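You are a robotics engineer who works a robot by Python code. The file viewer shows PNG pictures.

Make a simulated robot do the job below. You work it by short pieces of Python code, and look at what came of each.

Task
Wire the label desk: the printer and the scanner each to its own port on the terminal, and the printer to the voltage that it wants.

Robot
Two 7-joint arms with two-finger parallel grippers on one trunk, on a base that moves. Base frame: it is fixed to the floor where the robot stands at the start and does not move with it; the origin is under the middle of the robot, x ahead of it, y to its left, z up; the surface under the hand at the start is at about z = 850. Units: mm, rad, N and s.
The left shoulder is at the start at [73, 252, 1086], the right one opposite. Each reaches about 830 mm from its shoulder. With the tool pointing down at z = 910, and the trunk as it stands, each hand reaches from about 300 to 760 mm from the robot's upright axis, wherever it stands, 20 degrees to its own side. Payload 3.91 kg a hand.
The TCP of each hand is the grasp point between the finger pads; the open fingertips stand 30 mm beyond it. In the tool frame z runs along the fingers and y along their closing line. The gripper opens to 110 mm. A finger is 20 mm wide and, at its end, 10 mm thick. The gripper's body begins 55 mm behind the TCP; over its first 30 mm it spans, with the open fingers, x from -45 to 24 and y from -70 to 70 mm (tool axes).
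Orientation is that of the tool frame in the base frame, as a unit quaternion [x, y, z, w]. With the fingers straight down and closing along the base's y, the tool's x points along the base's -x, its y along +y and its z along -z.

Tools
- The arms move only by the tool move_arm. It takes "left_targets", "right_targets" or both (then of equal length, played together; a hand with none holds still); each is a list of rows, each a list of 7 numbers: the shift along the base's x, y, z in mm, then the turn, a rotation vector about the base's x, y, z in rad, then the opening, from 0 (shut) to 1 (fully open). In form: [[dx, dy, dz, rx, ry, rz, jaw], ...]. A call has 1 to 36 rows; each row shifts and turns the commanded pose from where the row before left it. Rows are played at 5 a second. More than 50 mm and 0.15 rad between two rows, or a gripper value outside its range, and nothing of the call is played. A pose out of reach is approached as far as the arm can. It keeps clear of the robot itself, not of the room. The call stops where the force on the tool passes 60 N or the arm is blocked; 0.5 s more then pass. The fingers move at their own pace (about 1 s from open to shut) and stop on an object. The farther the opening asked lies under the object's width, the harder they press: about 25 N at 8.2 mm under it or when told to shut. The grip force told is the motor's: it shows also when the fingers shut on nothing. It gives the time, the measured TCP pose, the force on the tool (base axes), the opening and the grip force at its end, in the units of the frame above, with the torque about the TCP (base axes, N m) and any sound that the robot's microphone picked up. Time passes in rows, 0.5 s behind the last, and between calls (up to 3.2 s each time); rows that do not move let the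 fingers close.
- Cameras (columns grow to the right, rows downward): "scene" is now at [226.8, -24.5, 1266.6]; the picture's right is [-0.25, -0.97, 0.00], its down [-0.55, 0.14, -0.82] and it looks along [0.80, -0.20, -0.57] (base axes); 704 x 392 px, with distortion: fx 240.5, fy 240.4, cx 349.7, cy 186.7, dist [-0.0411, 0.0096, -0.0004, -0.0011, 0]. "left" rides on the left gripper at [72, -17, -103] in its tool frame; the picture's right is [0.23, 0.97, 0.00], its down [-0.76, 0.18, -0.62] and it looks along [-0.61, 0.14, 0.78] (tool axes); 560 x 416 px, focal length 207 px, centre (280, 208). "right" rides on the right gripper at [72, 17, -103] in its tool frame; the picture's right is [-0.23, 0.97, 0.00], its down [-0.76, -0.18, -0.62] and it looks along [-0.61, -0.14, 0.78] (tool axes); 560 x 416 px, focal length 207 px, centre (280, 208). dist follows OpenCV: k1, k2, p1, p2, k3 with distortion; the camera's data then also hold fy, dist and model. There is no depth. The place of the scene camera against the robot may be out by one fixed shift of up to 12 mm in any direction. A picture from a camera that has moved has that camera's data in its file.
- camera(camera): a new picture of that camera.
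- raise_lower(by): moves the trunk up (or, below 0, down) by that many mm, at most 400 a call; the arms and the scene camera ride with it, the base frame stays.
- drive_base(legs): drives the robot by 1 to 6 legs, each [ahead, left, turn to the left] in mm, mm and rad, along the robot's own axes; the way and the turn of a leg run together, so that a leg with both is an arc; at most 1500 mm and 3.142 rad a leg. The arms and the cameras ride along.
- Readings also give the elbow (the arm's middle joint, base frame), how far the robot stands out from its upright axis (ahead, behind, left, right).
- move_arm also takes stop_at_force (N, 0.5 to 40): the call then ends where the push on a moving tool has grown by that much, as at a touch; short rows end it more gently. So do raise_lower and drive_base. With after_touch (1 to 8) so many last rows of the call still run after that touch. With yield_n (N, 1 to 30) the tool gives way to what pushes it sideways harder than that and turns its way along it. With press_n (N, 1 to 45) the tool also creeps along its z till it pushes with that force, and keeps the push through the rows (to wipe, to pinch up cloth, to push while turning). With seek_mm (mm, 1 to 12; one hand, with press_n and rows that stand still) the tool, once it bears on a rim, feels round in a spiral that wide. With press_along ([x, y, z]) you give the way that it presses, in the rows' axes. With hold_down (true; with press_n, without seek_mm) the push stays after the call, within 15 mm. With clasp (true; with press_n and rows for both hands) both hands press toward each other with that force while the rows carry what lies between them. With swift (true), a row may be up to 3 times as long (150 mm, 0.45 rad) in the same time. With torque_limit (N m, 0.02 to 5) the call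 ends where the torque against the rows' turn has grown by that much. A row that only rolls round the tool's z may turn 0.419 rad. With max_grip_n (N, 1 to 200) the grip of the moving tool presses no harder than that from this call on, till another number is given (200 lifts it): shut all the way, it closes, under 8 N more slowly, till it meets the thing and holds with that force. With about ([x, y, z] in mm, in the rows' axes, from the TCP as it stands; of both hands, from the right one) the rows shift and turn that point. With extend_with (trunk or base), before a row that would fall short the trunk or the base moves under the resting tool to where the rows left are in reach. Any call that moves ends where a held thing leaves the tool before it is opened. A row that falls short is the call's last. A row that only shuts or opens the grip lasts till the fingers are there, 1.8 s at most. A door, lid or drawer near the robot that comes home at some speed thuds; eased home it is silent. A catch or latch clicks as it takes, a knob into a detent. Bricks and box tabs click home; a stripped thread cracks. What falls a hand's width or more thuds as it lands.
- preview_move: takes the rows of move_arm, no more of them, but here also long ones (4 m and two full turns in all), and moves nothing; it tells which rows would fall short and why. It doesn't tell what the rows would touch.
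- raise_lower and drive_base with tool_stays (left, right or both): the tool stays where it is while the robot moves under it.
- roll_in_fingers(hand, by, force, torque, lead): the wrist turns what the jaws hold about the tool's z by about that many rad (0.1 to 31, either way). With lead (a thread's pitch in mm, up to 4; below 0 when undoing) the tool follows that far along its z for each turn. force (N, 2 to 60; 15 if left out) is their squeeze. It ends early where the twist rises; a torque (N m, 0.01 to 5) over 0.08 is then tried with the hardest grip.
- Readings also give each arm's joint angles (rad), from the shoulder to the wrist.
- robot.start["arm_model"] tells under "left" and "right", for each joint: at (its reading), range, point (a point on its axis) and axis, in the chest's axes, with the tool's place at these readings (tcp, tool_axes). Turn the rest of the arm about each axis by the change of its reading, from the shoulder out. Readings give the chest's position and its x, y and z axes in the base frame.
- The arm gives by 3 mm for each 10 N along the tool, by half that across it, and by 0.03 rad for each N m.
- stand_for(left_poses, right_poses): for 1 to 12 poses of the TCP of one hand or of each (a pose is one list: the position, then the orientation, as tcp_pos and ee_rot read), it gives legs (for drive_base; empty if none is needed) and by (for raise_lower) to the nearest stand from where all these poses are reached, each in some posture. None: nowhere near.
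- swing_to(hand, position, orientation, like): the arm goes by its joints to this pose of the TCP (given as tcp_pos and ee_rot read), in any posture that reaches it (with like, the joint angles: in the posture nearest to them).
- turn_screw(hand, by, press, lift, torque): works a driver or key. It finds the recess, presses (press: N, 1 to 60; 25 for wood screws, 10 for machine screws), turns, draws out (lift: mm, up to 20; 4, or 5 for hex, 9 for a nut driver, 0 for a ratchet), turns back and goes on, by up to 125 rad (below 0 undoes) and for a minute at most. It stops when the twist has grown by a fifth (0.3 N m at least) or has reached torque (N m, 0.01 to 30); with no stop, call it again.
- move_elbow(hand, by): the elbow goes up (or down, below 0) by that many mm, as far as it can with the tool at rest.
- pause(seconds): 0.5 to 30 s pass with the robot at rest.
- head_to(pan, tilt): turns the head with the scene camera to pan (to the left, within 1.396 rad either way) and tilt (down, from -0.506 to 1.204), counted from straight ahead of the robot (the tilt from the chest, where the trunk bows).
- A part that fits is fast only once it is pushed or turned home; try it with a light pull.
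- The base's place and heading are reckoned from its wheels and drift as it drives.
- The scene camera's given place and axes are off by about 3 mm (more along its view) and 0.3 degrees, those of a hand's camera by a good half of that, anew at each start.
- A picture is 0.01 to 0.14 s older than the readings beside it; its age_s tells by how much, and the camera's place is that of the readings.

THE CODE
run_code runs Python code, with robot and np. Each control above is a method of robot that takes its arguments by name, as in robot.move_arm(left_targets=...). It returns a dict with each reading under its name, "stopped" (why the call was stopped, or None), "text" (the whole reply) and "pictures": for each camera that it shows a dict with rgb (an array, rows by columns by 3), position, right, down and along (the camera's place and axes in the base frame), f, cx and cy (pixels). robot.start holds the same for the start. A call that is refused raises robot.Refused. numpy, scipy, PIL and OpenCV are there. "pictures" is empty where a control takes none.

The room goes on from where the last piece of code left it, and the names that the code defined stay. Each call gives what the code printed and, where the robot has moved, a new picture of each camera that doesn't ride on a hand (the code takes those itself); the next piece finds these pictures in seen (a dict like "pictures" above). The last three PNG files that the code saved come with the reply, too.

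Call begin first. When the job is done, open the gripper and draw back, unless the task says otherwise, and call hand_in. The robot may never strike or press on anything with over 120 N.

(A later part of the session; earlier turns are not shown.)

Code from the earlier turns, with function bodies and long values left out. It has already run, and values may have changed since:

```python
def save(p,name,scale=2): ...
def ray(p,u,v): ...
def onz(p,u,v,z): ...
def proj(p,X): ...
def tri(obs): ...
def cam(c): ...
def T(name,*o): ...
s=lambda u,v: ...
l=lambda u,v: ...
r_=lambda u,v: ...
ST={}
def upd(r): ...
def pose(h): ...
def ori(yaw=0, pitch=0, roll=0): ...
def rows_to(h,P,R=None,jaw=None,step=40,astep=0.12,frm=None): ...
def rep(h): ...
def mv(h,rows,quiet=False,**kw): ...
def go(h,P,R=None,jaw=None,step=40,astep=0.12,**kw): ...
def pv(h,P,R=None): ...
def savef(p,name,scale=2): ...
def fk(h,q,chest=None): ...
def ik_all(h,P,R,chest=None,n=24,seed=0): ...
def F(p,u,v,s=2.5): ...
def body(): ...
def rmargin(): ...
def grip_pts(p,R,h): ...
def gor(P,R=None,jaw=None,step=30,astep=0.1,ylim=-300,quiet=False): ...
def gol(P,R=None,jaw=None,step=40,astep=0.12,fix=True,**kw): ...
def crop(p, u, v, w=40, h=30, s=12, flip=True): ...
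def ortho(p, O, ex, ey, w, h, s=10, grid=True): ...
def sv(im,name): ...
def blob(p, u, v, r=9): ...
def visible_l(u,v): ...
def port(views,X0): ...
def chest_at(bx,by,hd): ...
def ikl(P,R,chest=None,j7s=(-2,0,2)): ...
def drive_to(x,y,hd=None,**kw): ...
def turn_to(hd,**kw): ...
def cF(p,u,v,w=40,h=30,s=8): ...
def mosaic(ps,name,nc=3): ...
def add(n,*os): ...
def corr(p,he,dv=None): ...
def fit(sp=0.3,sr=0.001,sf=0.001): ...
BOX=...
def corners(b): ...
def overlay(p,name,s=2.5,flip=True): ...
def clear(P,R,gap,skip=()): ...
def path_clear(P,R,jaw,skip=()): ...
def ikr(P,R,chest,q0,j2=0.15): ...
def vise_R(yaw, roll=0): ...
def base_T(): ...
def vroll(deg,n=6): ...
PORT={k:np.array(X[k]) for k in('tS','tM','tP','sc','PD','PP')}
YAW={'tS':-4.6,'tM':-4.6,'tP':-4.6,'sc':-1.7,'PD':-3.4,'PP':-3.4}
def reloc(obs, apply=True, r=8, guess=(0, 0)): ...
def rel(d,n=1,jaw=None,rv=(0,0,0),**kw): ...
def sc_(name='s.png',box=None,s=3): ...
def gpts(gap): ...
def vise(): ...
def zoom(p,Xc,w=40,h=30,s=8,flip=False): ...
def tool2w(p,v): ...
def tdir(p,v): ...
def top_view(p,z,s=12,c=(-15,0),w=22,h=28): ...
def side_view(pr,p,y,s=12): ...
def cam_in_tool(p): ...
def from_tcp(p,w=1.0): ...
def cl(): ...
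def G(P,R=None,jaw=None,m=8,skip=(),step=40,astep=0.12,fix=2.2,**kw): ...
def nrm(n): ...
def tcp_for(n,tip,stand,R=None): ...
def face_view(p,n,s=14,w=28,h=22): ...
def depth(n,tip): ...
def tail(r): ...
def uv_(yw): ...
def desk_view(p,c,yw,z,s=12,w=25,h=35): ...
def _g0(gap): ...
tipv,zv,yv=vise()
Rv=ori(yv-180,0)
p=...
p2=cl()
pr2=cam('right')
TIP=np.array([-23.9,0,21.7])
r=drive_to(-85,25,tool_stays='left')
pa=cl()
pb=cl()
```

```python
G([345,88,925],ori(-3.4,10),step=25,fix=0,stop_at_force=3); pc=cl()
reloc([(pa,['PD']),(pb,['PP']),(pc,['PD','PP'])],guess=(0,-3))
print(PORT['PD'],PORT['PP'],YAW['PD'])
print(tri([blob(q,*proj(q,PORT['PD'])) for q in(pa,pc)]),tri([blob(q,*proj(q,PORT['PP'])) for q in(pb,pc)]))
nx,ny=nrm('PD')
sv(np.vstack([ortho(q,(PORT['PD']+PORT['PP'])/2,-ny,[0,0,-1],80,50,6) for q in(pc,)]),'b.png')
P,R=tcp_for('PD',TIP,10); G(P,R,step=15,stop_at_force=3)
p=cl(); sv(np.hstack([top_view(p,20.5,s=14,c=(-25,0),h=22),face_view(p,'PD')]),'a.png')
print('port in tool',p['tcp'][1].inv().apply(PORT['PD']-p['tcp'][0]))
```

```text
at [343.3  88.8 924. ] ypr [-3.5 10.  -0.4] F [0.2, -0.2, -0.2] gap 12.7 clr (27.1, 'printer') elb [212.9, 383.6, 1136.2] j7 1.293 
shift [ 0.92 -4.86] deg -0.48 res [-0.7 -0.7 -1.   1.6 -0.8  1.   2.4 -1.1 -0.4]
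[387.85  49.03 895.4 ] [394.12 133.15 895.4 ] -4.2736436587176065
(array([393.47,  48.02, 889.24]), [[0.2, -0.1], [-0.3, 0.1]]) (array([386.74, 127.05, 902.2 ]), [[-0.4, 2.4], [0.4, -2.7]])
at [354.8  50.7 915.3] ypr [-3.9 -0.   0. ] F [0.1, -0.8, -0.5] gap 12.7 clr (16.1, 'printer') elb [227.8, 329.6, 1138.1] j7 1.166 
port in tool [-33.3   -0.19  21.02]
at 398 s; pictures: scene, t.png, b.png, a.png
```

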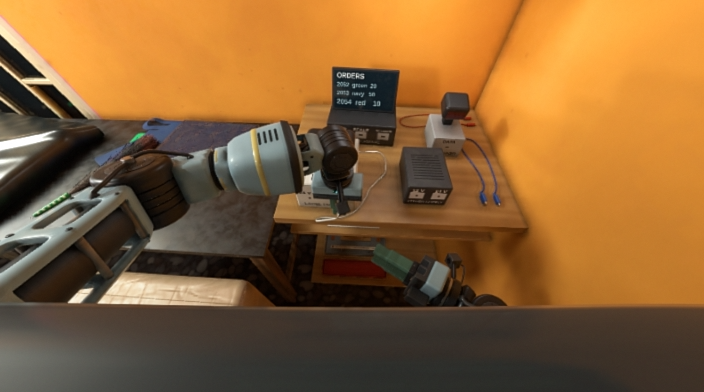

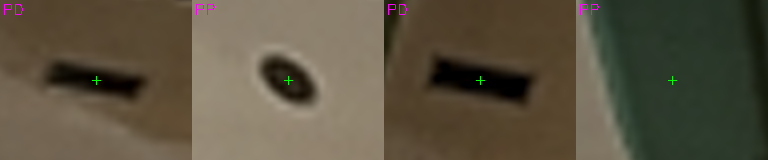

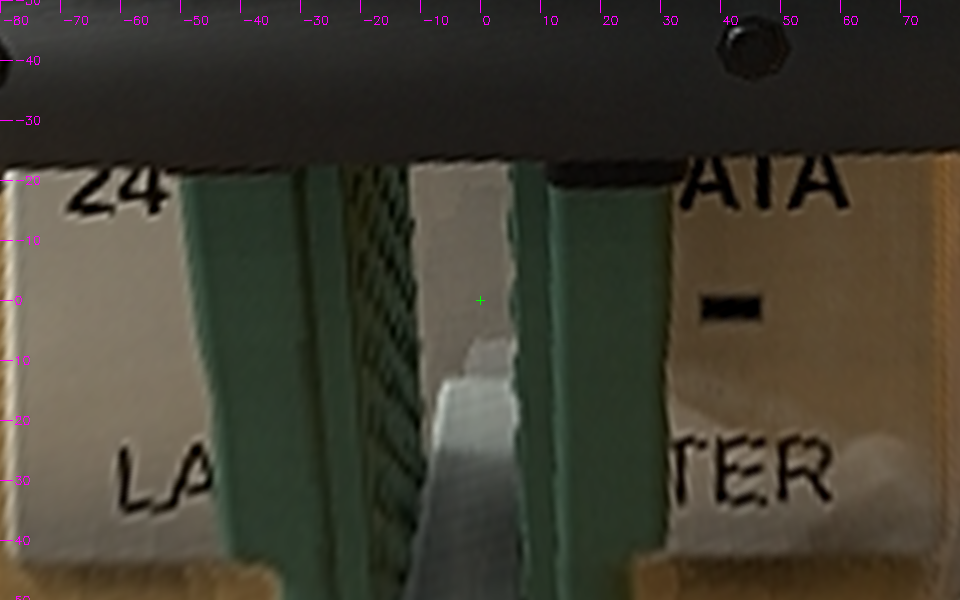

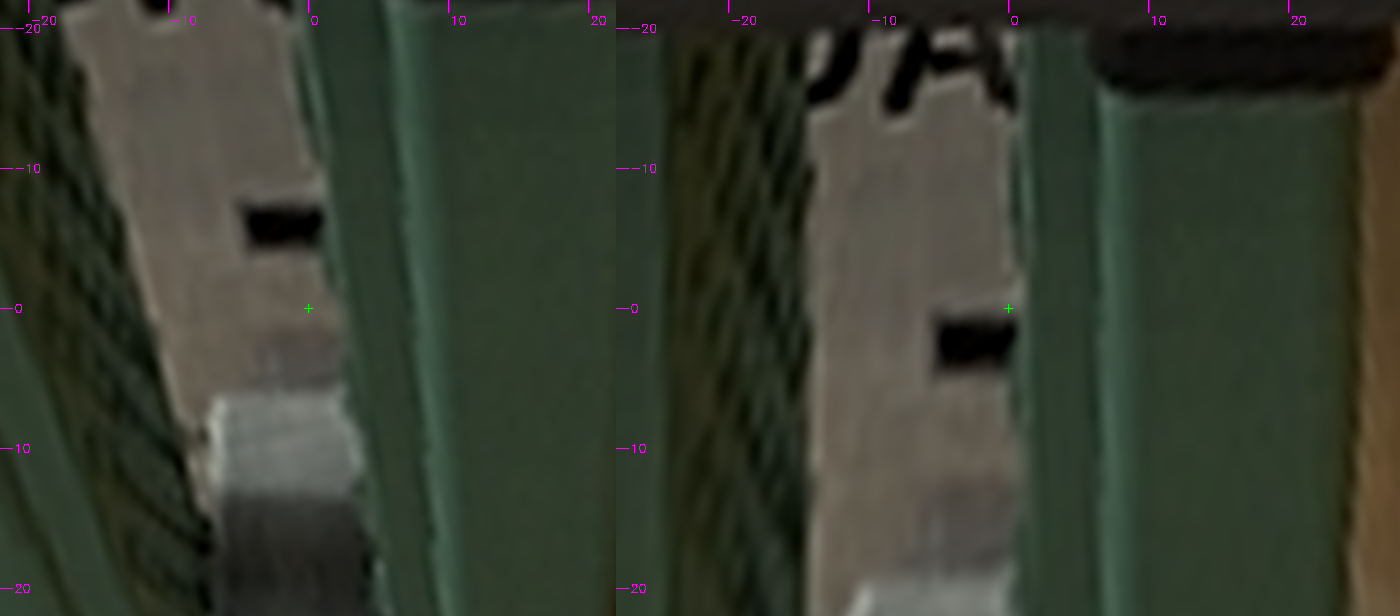

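```python
rel(nx*3+[0,0,-1.0],2,stop_at_force=3); p0=cl(); print(depth('PD',TIP))
r=rel(nx*11,14,stop_at_force=3); tail(r); print(depth('PD',TIP))
p=cl()
def tv(p,z=20.5,s=20,c=(-23,0),w=14,h=14): 
    im=top_view(p,z,s=s,c=c,w=w,h=h).astype(float); im=np.clip(im*(200/np.percentile(im,97)),0,255); return im.astype(np.uint8)
sv(np.hstack([tv(p0),tv(p)]),'a.png')
```

```text
left p [356.5  52.1 916.7] z [0.002, -0.0, -1.0] y [0.068, 0.998, 0.0] F [-0.1, 0.4, -0.6] T [0.01, -0.01, 0.0] gap 12.7 gf 24.7 stop None
[-7.5  0.9 -0.3]
left p [364.   52.6 917. ] z [0.002, -0.0, -1.0] y [0.068, 0.998, 0.0] F [-0.3, 0.0, -1.4] T [0.0, 0.01, 0.03] gap 12.7 gf 24.5 stop stopped in row 10 (left hand): the force on the tool changed by as much as was asked; the commanded pose now lies on the row's line, as far along as the tool got
   | ['stops so far: 2', "stopped in row 10 (left hand): the force on the tool changed by as much as was asked; the commanded pose now lies on the row's line, as far along as the tool got"]
[-0.1  1.9 -0.1]
at 403 s; pictures: scene, a.png
```

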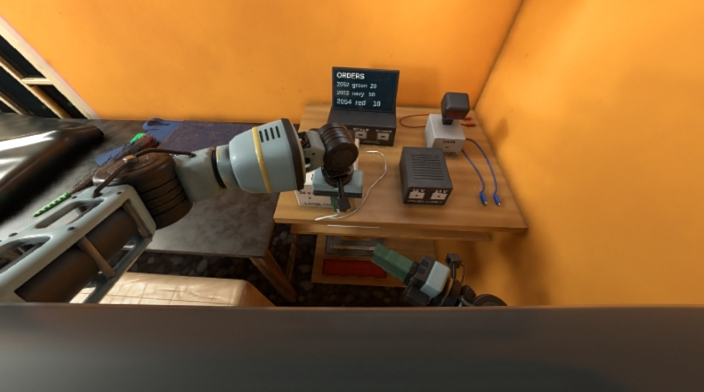

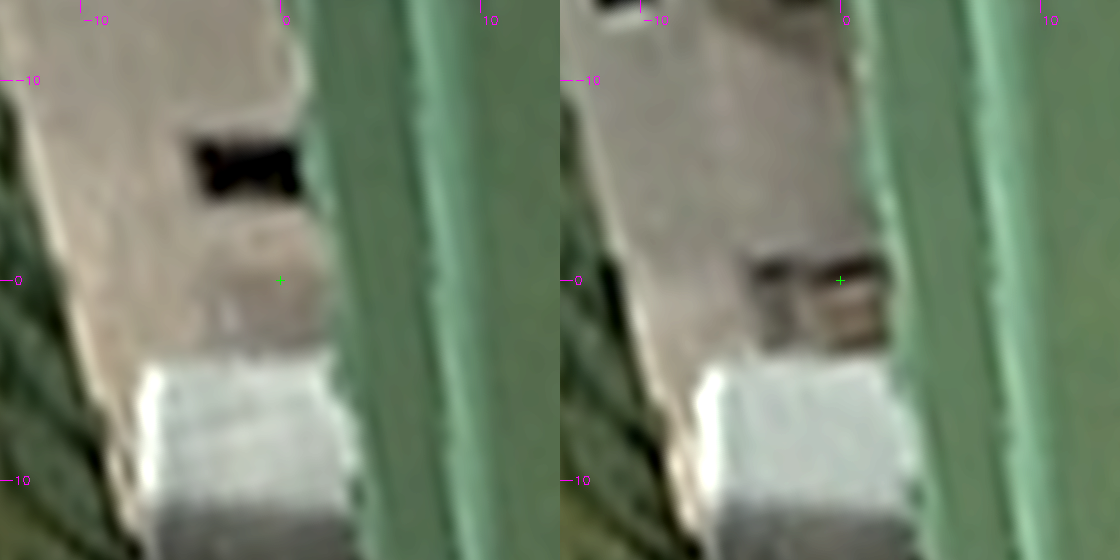

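```python
r=rel(nx*9+ny*(-0.3),18,stop_at_force=14); tail(r); print(depth('PD',TIP))
p1=cl(); sv(np.hstack([tv(p),tv(p1)]),'a.png')
```

```text
left p [368.4  50.7 917.2] z [-0.008, 0.006, -1.0] y [0.068, 0.998, 0.006] F [-6.8, 3.4, 1.5] T [0.07, 0.13, 0.09] gap 12.7 gf 25.4 stop None
   >> heard: snap
   | ['heard: snap', 'stops so far: 2']
[ 4.2  0.5 -0.1]
at 407 s; pictures: scene, a.png
```

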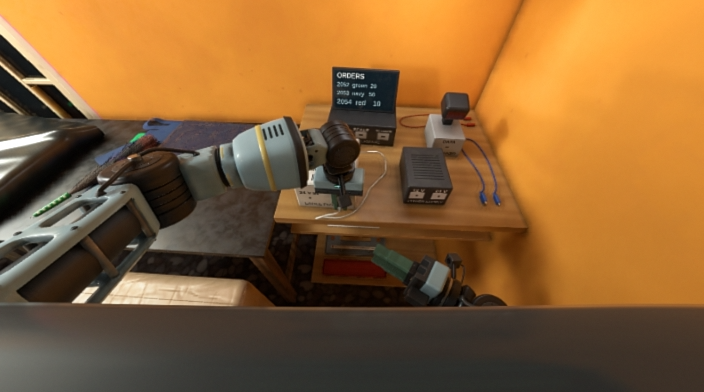

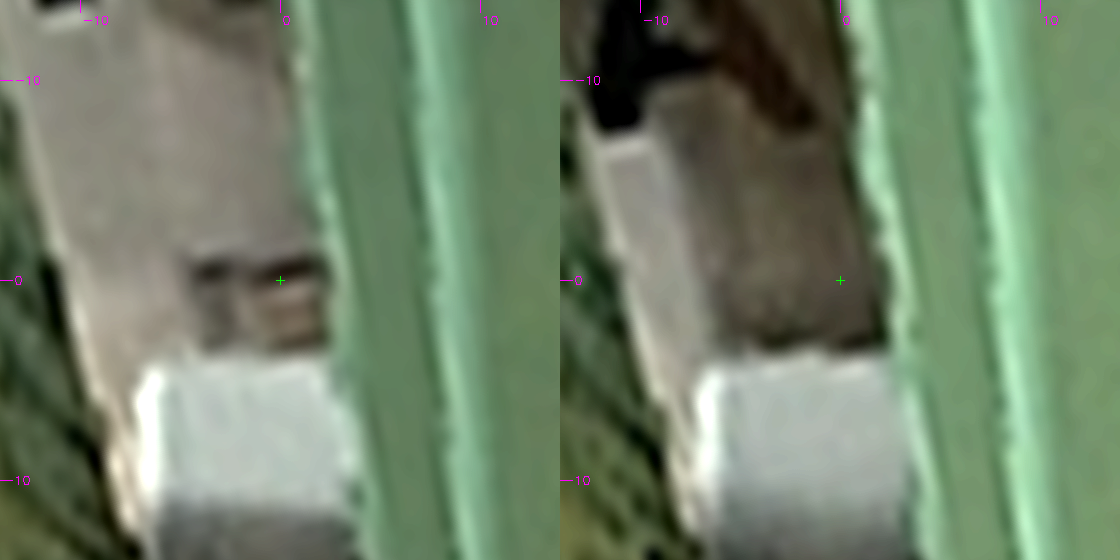

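```python
def meanF(t=0.6):
    r=upd(robot.pause(seconds=t)); return np.array(ST['left_wrist_force'])
def pull_test(n,Fp=2.0):
    nx,ny=nrm(n); tot=0
    for i in range(9):
        f=meanF(); a=f@nx
        if a>Fp*0.8 or tot>7: break
        d=float(np.clip((Fp-a)*0.33,0.4,2.0)); tot+=d
        r=rel(-nx*d+ny*float(np.clip(0.2*(f@ny),-.7,.7))+[0,0,float(np.clip(0.2*f[2],-.5,.5))],1,quiet=True)
    print('pull',round(a,1),'after backing',round(tot,1),f)
    p=cl(); rel(nx*0.33*max(a,0),1,quiet=True); return p
p3=pull_test('PD')
rel([0,0,0],2,jaw=0.25)
rel(-nx*3+[0,0,30],3,stop_at_force=4)
p4=cl()
G([345,60,1000],None,m=3,fix=0)
p5=cl()
sv(np.hstack([tv(p3),ortho(p4,PORT['PD']+[-15,0,4],-ny,-nx,28,28,10)]),'a.png'); savef(p5,'b.png',2.5)
```

```text
pull 2.7 after backing 4.4 [ 2.6 -0.9  0. ]
left p [368.   50.1 917.7] z [0.002, 0.004, -1.0] y [0.074, 0.997, 0.004] F [-0.2, -0.6, 0.5] T [0.01, 0.0, -0.01] gap 27.6 gf 0.0 stop None
left p [364.5  50.2 946.5] z [0.002, 0.004, -1.0] y [0.074, 0.997, 0.004] F [0.0, 0.6, 0.2] T [0.0, 0.02, 0.01] gap 27.6 gf 0.1 stop None
at [343.8  60.6 999.2] ypr [-4.1  0.1  0.1] F [0.1, 1.1, -0.3] gap 27.6 clr (15.0, 'printer') elb [237.0, 350.0, 1173.4] j7 1.234
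at 416 s; pictures: scene, a.png, b.png
```

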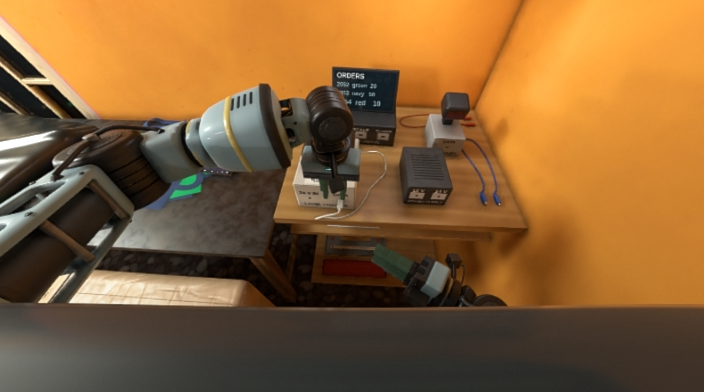

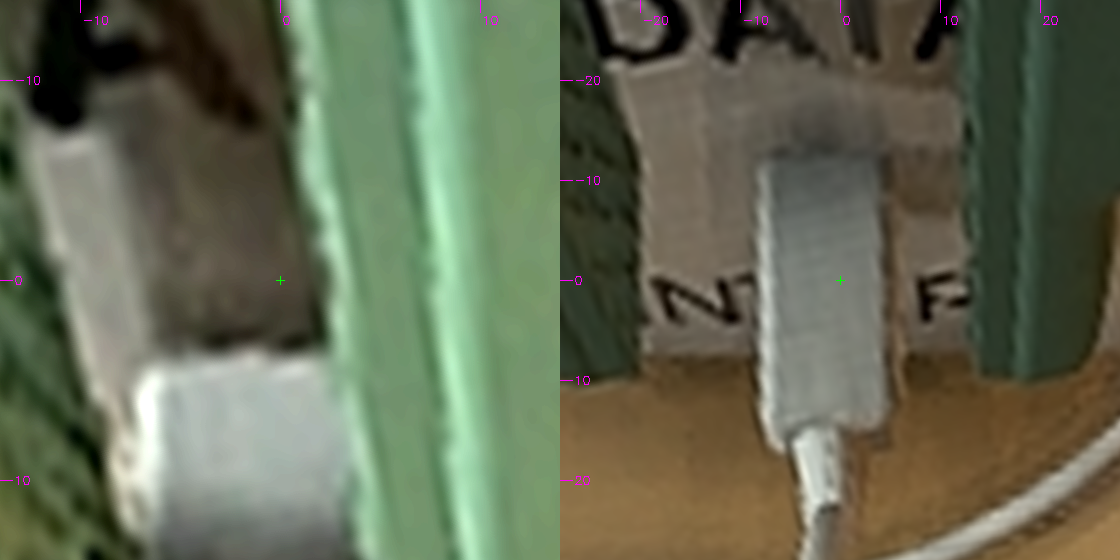

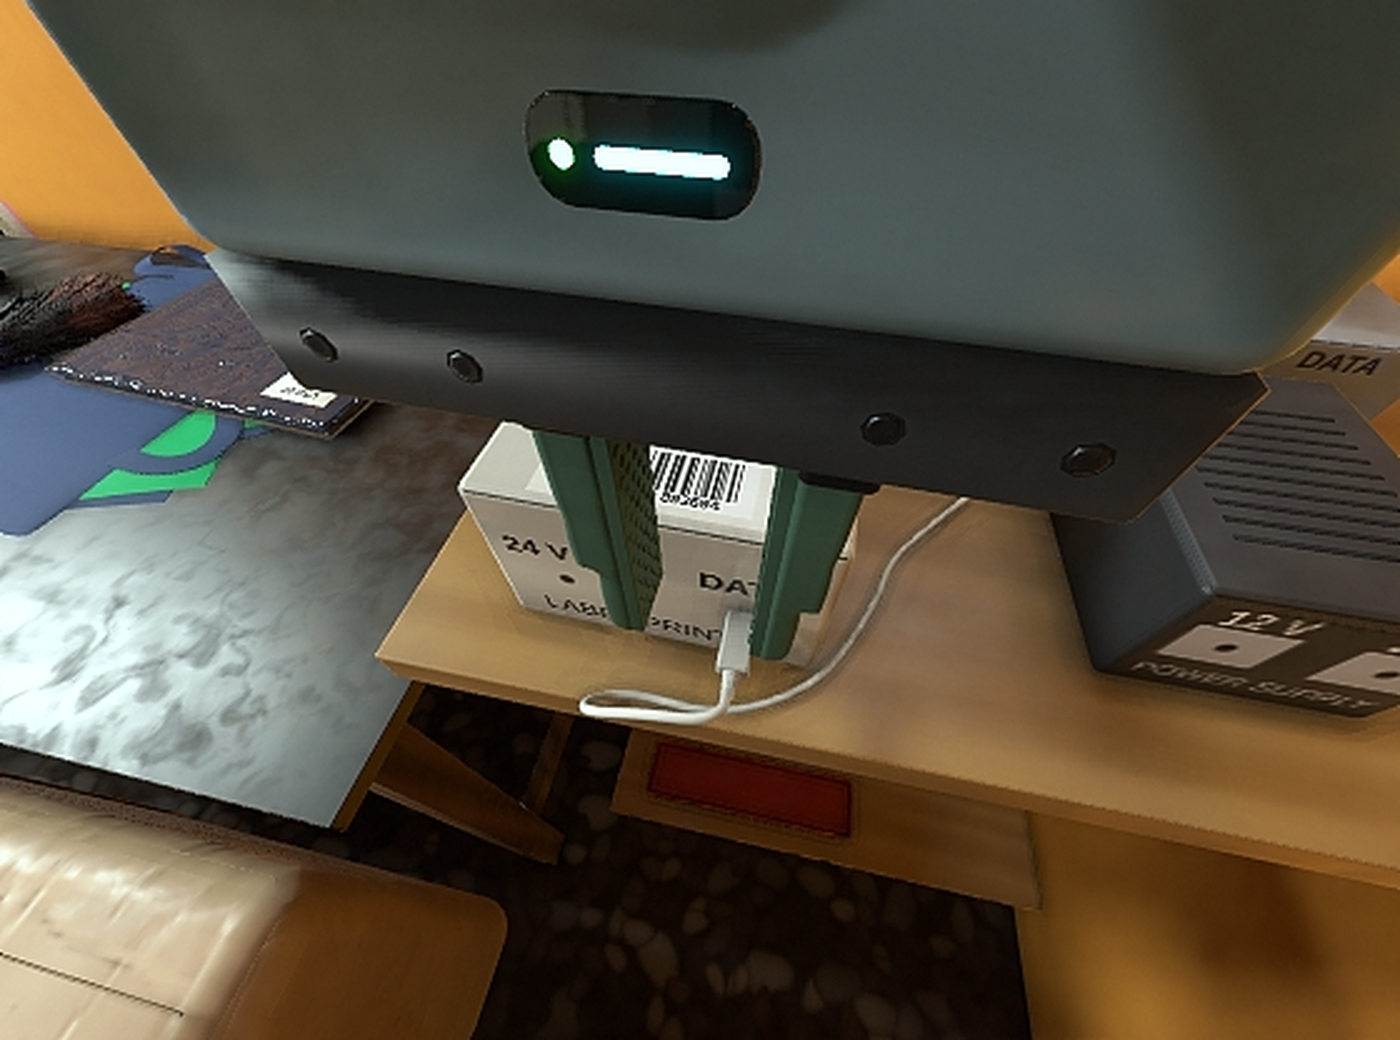

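```python
G([350,130,1110],ori(0,15),jaw=1,fix=0)
r=drive_to(30,5)
if not r['stopped']: r=turn_to(-36.4)
if not r['stopped']: r=drive_to(103,-40)
upd(robot.head_to(pan=0.3,tilt=0.95)); rep('left'); rep('right'); print(rmargin())
G([540,-200,1030],ori(-25,20),jaw=1,fix=0); pa=cl()
G([560,-130,1020],ori(0,20),fix=0); pb=cl()
reloc([(pa,['sc','tS','tM']),(pb,['sc','tS'])],guess=(2,4),apply=False,r=9); savef(pb,'b.png',2.5)
```

```text
at [ 351.9  129.9 1109.9] ypr [ 0.1 14.9  0.1] F [1.0, 0.6, -0.1] gap 110.0 clr (38.8, 'printer') elb [219.1, 420.2, 1231.0] j7 1.351 
drive None [28.2, 5.3, 0.005]
turn None [25.8, 1.3, -0.624]
drive None [105.1, -38.3, -0.623]
left p [ 517.4 -212.1 1110.3] z [0.209, -0.147, -0.967] y [0.588, 0.809, 0.004] F [-0.3, 0.3, 0.0] T [-0.01, 0.02, 0.02] gap 110.0 gf 0.0 stop None
right p [ 285.4 -266.9  960.7] z [0.932, 0.362, 0.004] y [0.004, -0.001, -1.0] F [0.3, 0.2, 0.3] T [-0.01, -0.03, 0.01] gap 32.7 gf 0.2 stop None
112.5
at [ 538.4 -198.7 1029.7] ypr [-25.2  20.1   0. ] F [-0.5, -0.1, 0.2] gap 110.0 clr (68.4, 'ps') elb [577.6, 119.7, 1188.3] j7 1.527 
at [ 561.2 -132.1 1021.9] ypr [ 0.2 20.3  0.1] F [0.2, 0.1, 0.1] gap 110.0 clr (58.4, 'ps') elb [580.5, 163.0, 1184.2] j7 1.904 
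shift [1.6  2.44] deg 0.3 res [ 0.   0.7  0.1  0.4  0.2  0.5  0.1 -0.5  0.  -0.9  0.3]
at 427 s; pictures: scene, t.png, b.png
```

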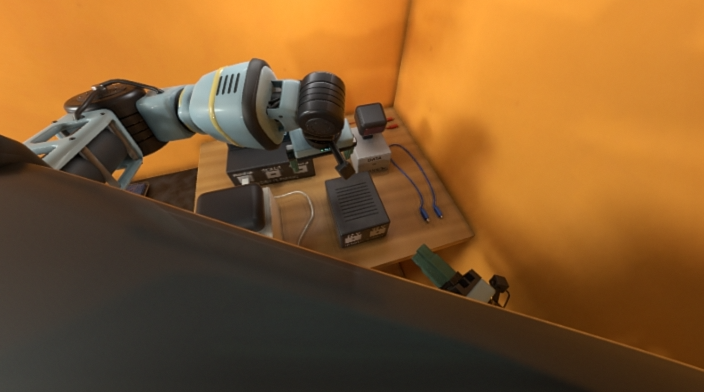

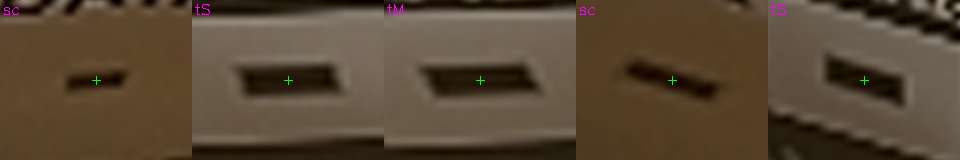

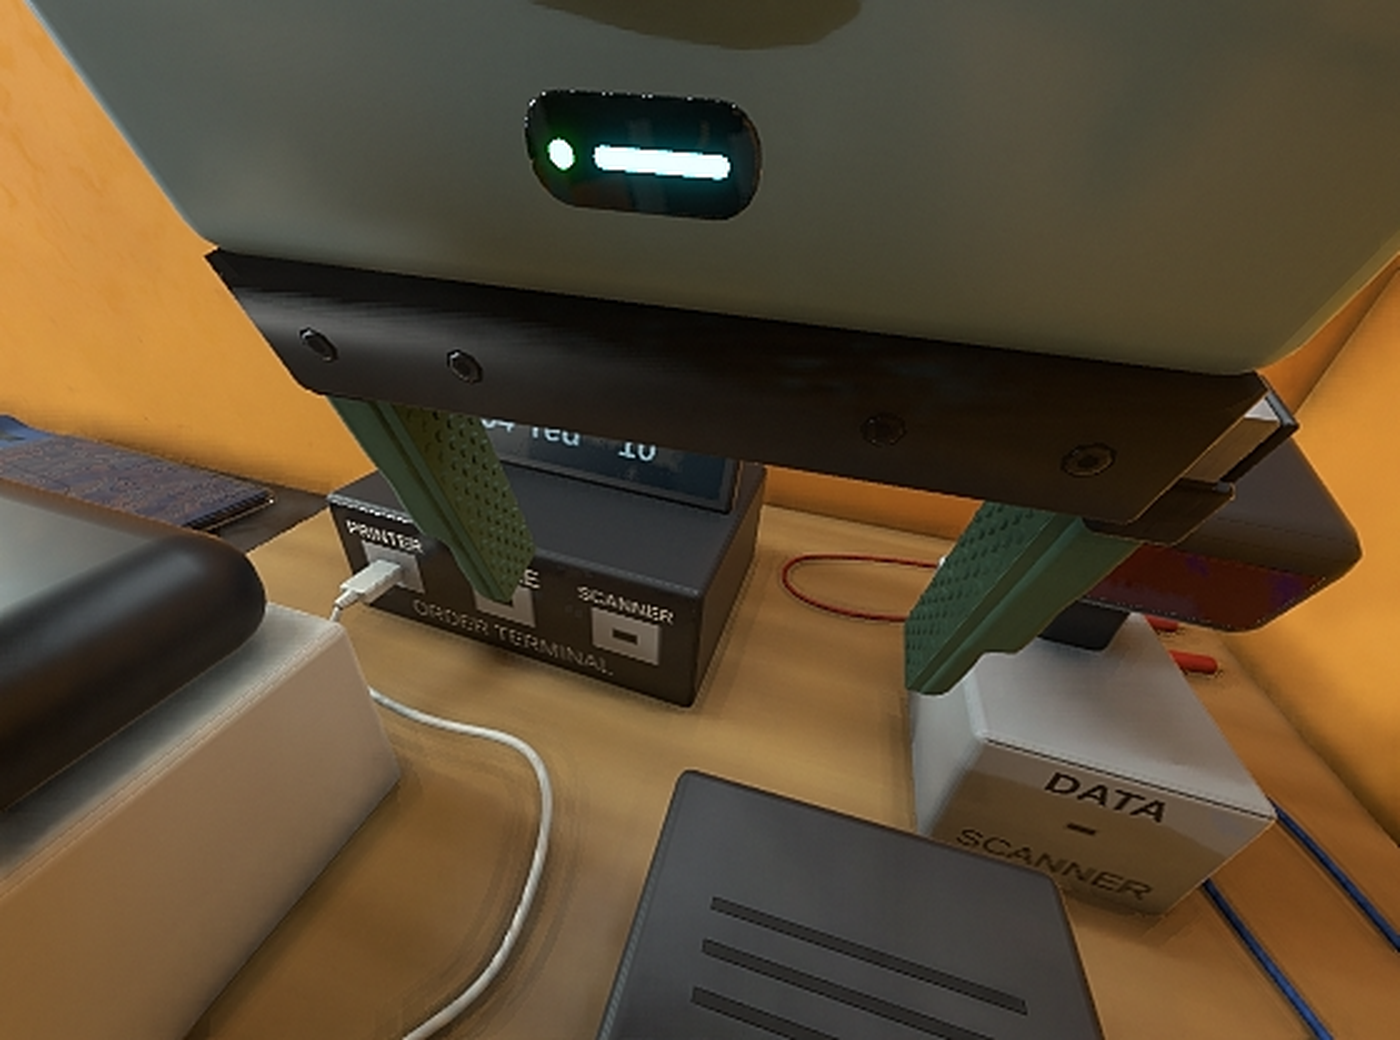

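```python
reloc([(pa,['sc','tS','tM']),(pb,['sc','tS'])],guess=(2,3),r=9)
vroll(-90)
G([520,-240,1060],ori(-70,10),jaw=0.4,fix=0)
G([470,-320,1030],ori(-160,0),fix=0)
G([440,-370,960],ori(-180,0,10),fix=0)
p=cl(); savef(p,'a.png',2.5)
sv(desk_view(p,[425,-400],180,863.5,s=6,w=90,h=50),'b.png'); print(BOX['wallR'],corners(BOX['wallR'])[[2,6]])
```

```text
shift [1.6  2.44] deg 0.3 res [ 0.   0.7  0.1  0.4  0.2  0.5  0.1 -0.5  0.  -0.9  0.3]
right p [ 285.7 -267.   960.8] z [0.932, 0.363, 0.003] y [0.363, -0.932, 0.002] F [-0.7, -0.3, 0.1] T [-0.01, 0.0, -0.01] gap 32.7 gf 0.0 stop None
    [-166.8, -193.9, 956.0] [-0.372, 0.112, -0.119, 2.199, -1.634, 0.838, -1.415] 87
at [ 517.8 -239.9 1060.3] ypr [-70.    9.7  -0.1] F [0.1, 0.0, 0.6] gap 43.7 clr (48.1, 'head') elb [576.1, 88.1, 1210.1] j7 0.674 
at [ 471.3 -318.6 1029.1] ypr [-159.6   -0.2   -0.1] F [0.5, 0.0, -0.4] gap 43.7 clr (74.4, 'wallR') elb [534.0, -18.4, 1215.7] j7 -0.915 
at [ 438.7 -368.4  959.6] ypr [179.8  -0.   10. ] F [0.2, -0.5, 0.4] gap 43.7 clr (45.9, 'wallR') elb [509.9, -36.8, 1178.8] j7 -1.23 
([-2004.5195738663692, -474.46228128134874], np.float64(-0.5718037865299126), 4000, 30, 0, 2500) [[-2004.22  -444.46     0.  ]
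 [ 1995.58  -484.38     0.  ]]
at 437 s; pictures: scene, t.png, a.png, b.png
```

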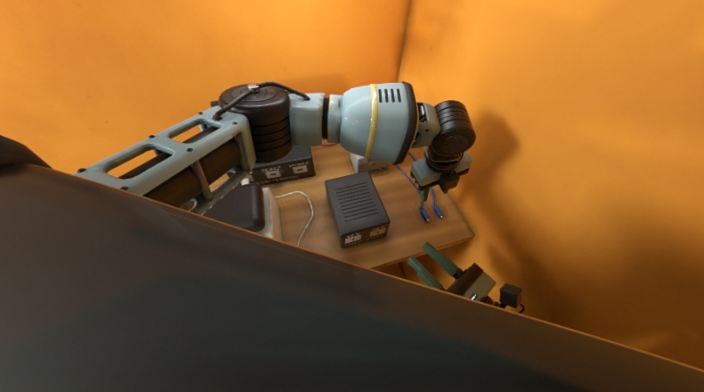

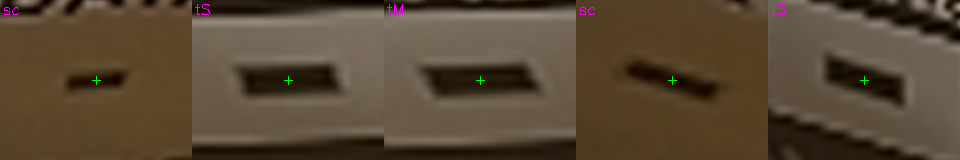

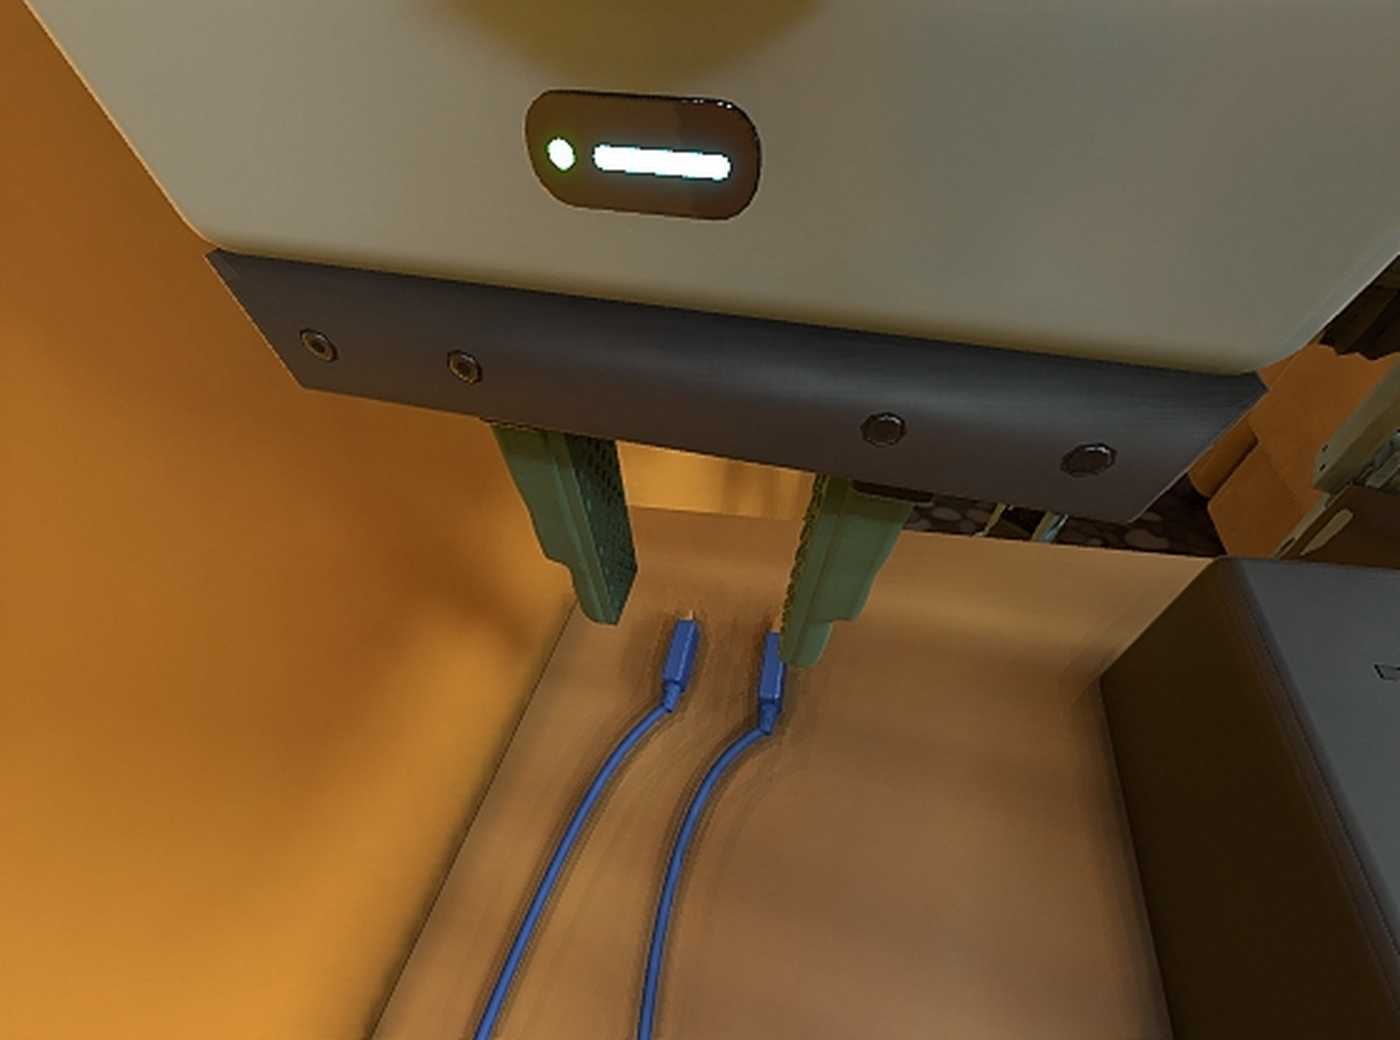

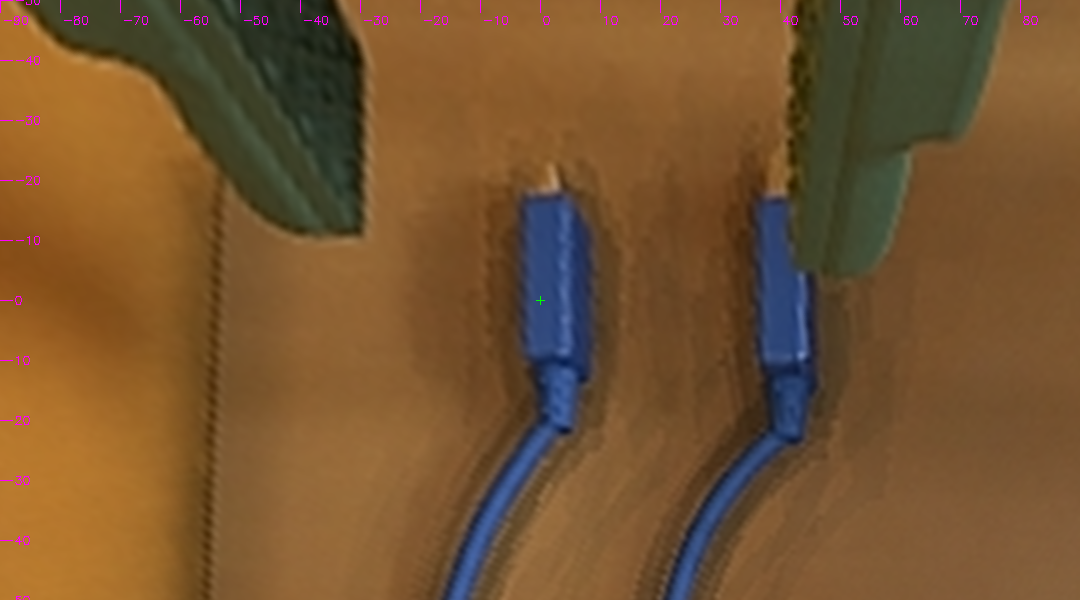

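```python
w0=onz(*F(p,372,1038),850.3); w1=onz(*F(p,572,605),850.3); print(w0,w1)
wy=np.degrees(np.arctan2(w0[1]-w1[1],w0[0]-w1[0])); print(wy)
a_,l_=uv_(-1.7); o=w1-a_*900-l_*30; BOX['wallR']=(o[:2].tolist(),-1.7,2000,30,0,2500)
yw=180.5; ax,lf=uv_(yw); c=np.array([421,-399,0.]); g=c-8*ax
Rg=ori(yw,0,12); Pg=np.array([g[0],g[1],857.5])-Rg.apply([0,0,27.5]); print(Pg,clear(Pg,Rg,18))
G(Pg+[0,3,50],Rg,jaw=20/110)
G(Pg-Rg.apply([0,0,18]),Rg,m=4,step=15,stop_at_force=3)
p=cl(); sv(ortho(p,[*g[:2],863.5],-lf,-ax,25,35,12),'a.png'); print(p['tcp'][0]+p['tcp'][1].apply([0,0,30])-g,p['tcp'][0]+p['tcp'][1].apply([0,0,45.5])-g)
```

```text
[ 557.15 -465.84  850.3 ] [ 400.36 -462.67  850.3 ]
-1.1564027546683717
[ 428.95 -393.21  884.4 ] [(0.8, 'desk'), (18.4, 'wallR'), (69.6, 'ps')]
at [ 430.5 -390.8  933.7] ypr [-179.5    0.3   12.1] F [0.1, 0.5, 0.3] gap 19.6 clr (21.4, 'wallR') elb [492.0, -50.4, 1168.3] j7 -1.25 
at [ 428.5 -389.5  901.9] ypr [-179.5    0.2   12.1] F [-0.4, 0.3, 0.4] gap 19.6 clr (18.2, 'desk') elb [486.5, -54.0, 1145.8] j7 -1.267 
[ -0.3    3.52 873.52] [ -0.3    0.27 858.36]
at 440 s; pictures: scene, a.png
```

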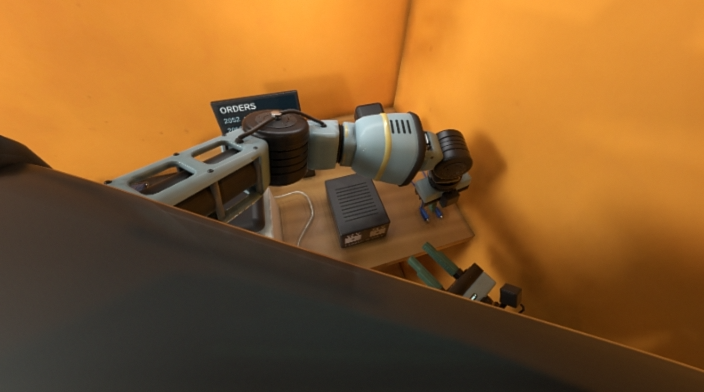

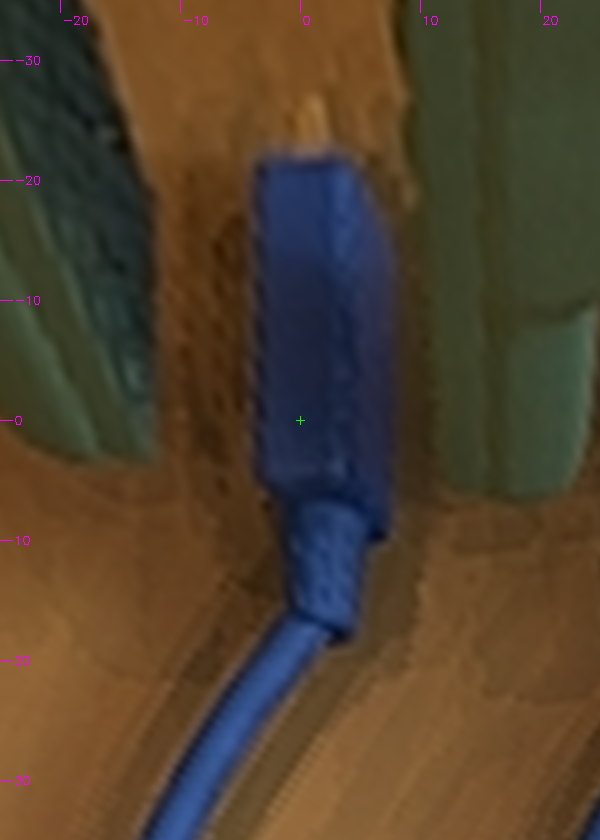

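```python
r=rel(Rg.apply([0,0,17.5]),5,stop_at_force=3)
zg=pose('left')[0][2]
rel([0,0,0],2,jaw=0.0)
rel([0,8,30],3,stop_at_force=4)
G([420,-340,990],ori(-175,0),step=20,fix=0,stop_at_force=4)
p=cl(); pr=cam('right'); sv(top_view(p,21),'a.png'); save(pr,'b.png',2)
```

```text
left p [ 428.9 -394.7  884.8] z [-0.003, -0.209, -0.978] y [0.008, -0.978, 0.209] F [0.5, 0.2, 0.3] T [0.04, 0.01, 0.03] gap 19.6 gf 0.0 stop None
left p [ 428.5 -394.6  884.9] z [0.007, -0.213, -0.977] y [0.005, -0.977, 0.213] F [0.2, -1.0, 1.0] T [0.01, 0.0, -0.01] gap 7.8 gf 24.7 stop None
left p [ 429.5 -384.8  915.2] z [0.008, -0.211, -0.977] y [0.003, -0.978, 0.211] F [-0.1, -0.5, -0.2] T [0.01, 0.01, -0.01] gap 7.8 gf 25.1 stop None
at [ 420.8 -340.1  990.3] ypr [-174.4    0.2   -0. ] F [-0.2, -0.7, 0.2] gap 7.8 clr (29.6, 'wallR') elb [508.6, -47.5, 1202.3] j7 -1.087
at 448 s; pictures: scene, a.png, b.png
```

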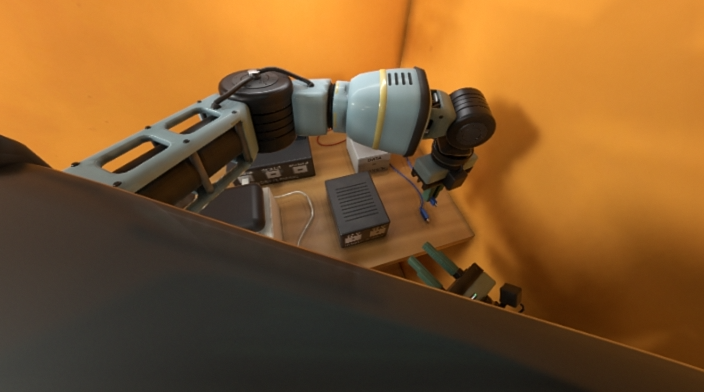

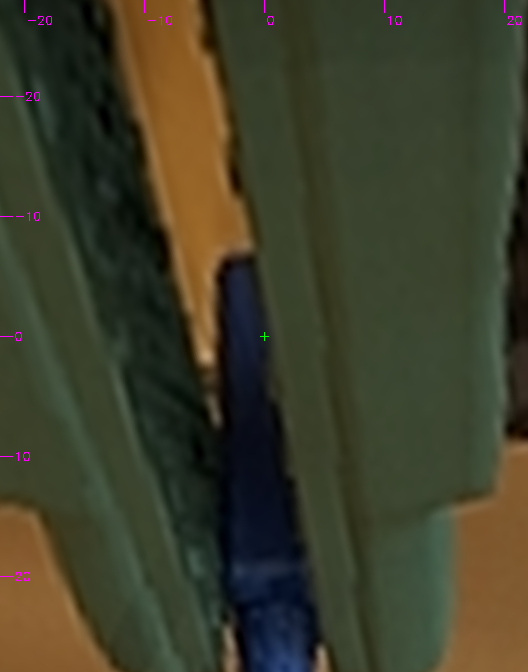

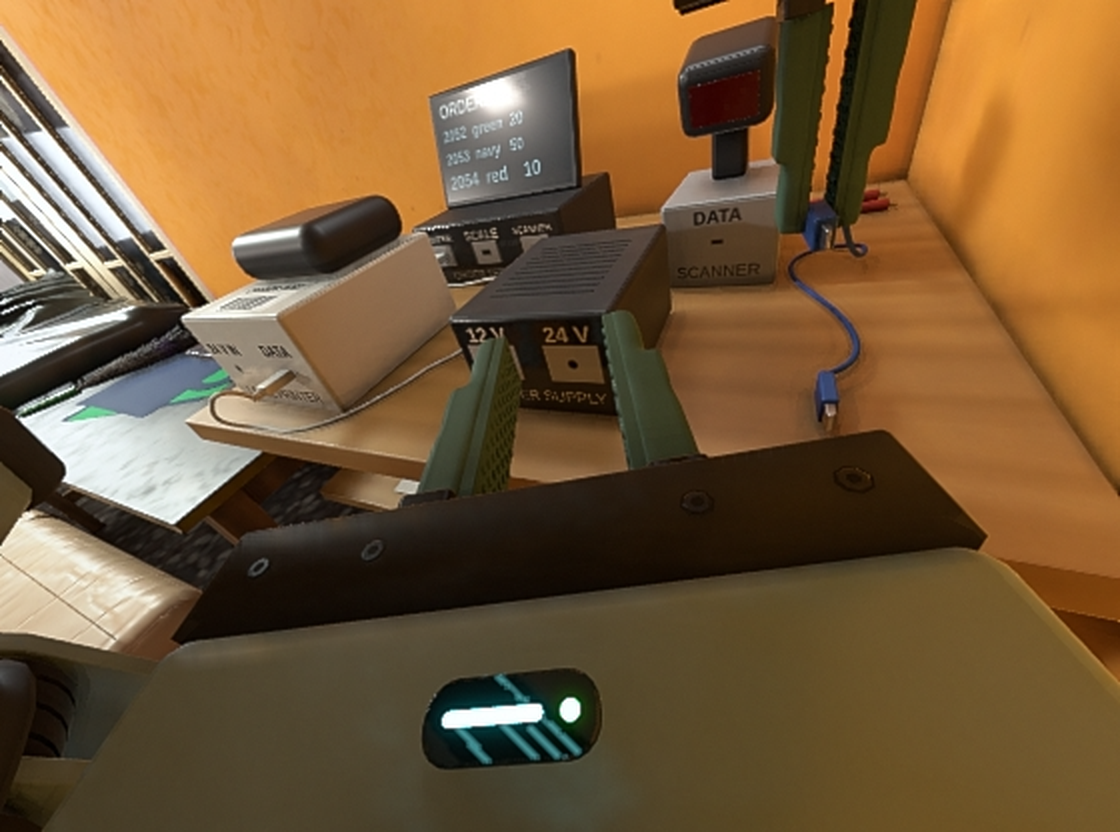

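```python
def to_vise(dist,dz):
    global tipv,zv,yv,Rv
    tipv,zv,yv=vise(); Rv=ori(yv-180,0)
    r=G(tipv+zv*50+[0,0,dz],Rv,step=25,stop_at_force=3)
    if not r['stopped']: r=G(tipv+zv*dist+[0,0,dz],Rv,step=10,stop_at_force=3)
    p=cl(); pr=cam('right'); ps=cam('scene')
    sv(np.hstack([zoom(pr,tipv),zoom(ps,tipv)]),'a.png')
to_vise(15,28)
```

```text
at [ 360.2 -238.3  990.4] ypr [-159.1    0.1   -0.1] F [0.0, 0.2, -0.7] gap 7.7 clr (34.7, 'ps') elb [542.8, 9.5, 1189.4] j7 -0.478 
at [ 328.4 -251.2  987.9] ypr [-158.7   -0.    -0.2] F [-0.3, -1.4, -0.2] gap 7.7 clr (45.5, 'ps') elb [527.7, -14.4, 1184.0] j7 -0.401
at 457 s; pictures: scene, a.png
```

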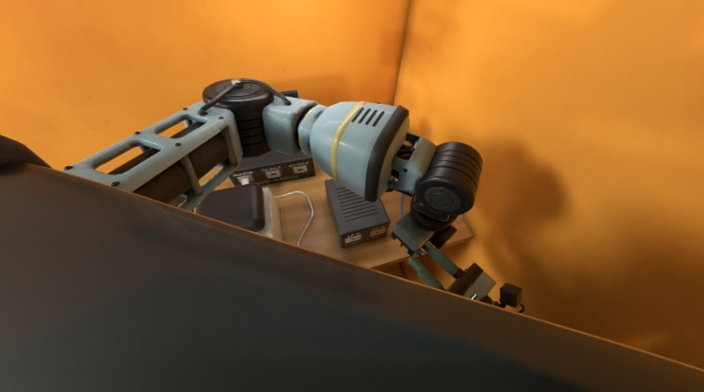

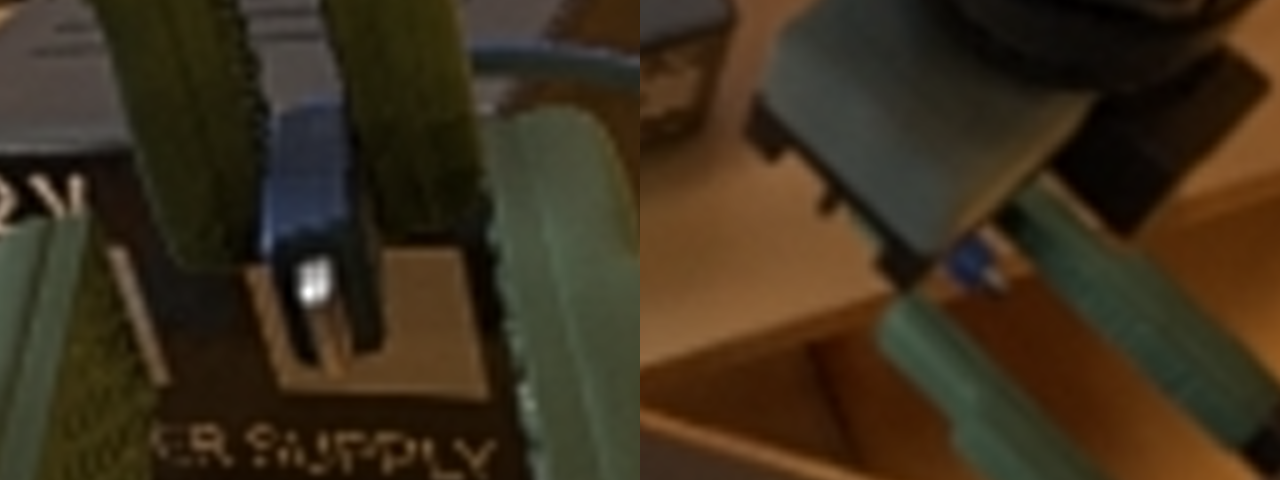

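```python
def turn_in_vise(deg):
    global p
    mv('right',[[0,0,0,0,0,0,0.0]]*2)
    assert ST['right_finger_gap']>5
    rel([0,0,0],2,jaw=0.29)
    p0=cl(); vroll(deg); p=cl()
    zc=pose('left')[0][2]-vise()[0][2]; print('plug centre tool z',zc)
    sv(np.hstack([top_view(p0,zc-7,c=(-5,0)),top_view(p,zc-4,c=(-5,0))]),'a.png')
turn_in_vise(90)
```

```text
right p [ 285.7 -266.8  960. ] z [0.934, 0.356, 0.001] y [0.356, -0.934, 0.0] F [1.9, -2.7, -0.4] T [0.03, 0.0, -0.07] gap 8.0 gf 24.6 stop None
left p [ 328.4 -251.2  988.8] z [0.007, 0.003, -1.0] y [0.36, -0.933, -0.001] F [0.3, 0.2, -0.7] T [-0.02, 0.01, -0.03] gap 32.0 gf 0.0 stop None
right p [ 284.9 -266.1  959.8] z [0.933, 0.361, 0.005] y [0.005, 0.002, -1.0] F [-0.1, 0.6, 0.6] T [-0.01, 0.02, 0.01] gap 8.1 gf 25.0 stop None
    [-158.1, -177.8, 957.2] [-0.382, 0.049, -0.082, 2.197, -1.653, 0.899, 0.141] 110
plug centre tool z 28.722957669533116
at 462 s; pictures: scene, a.png
```

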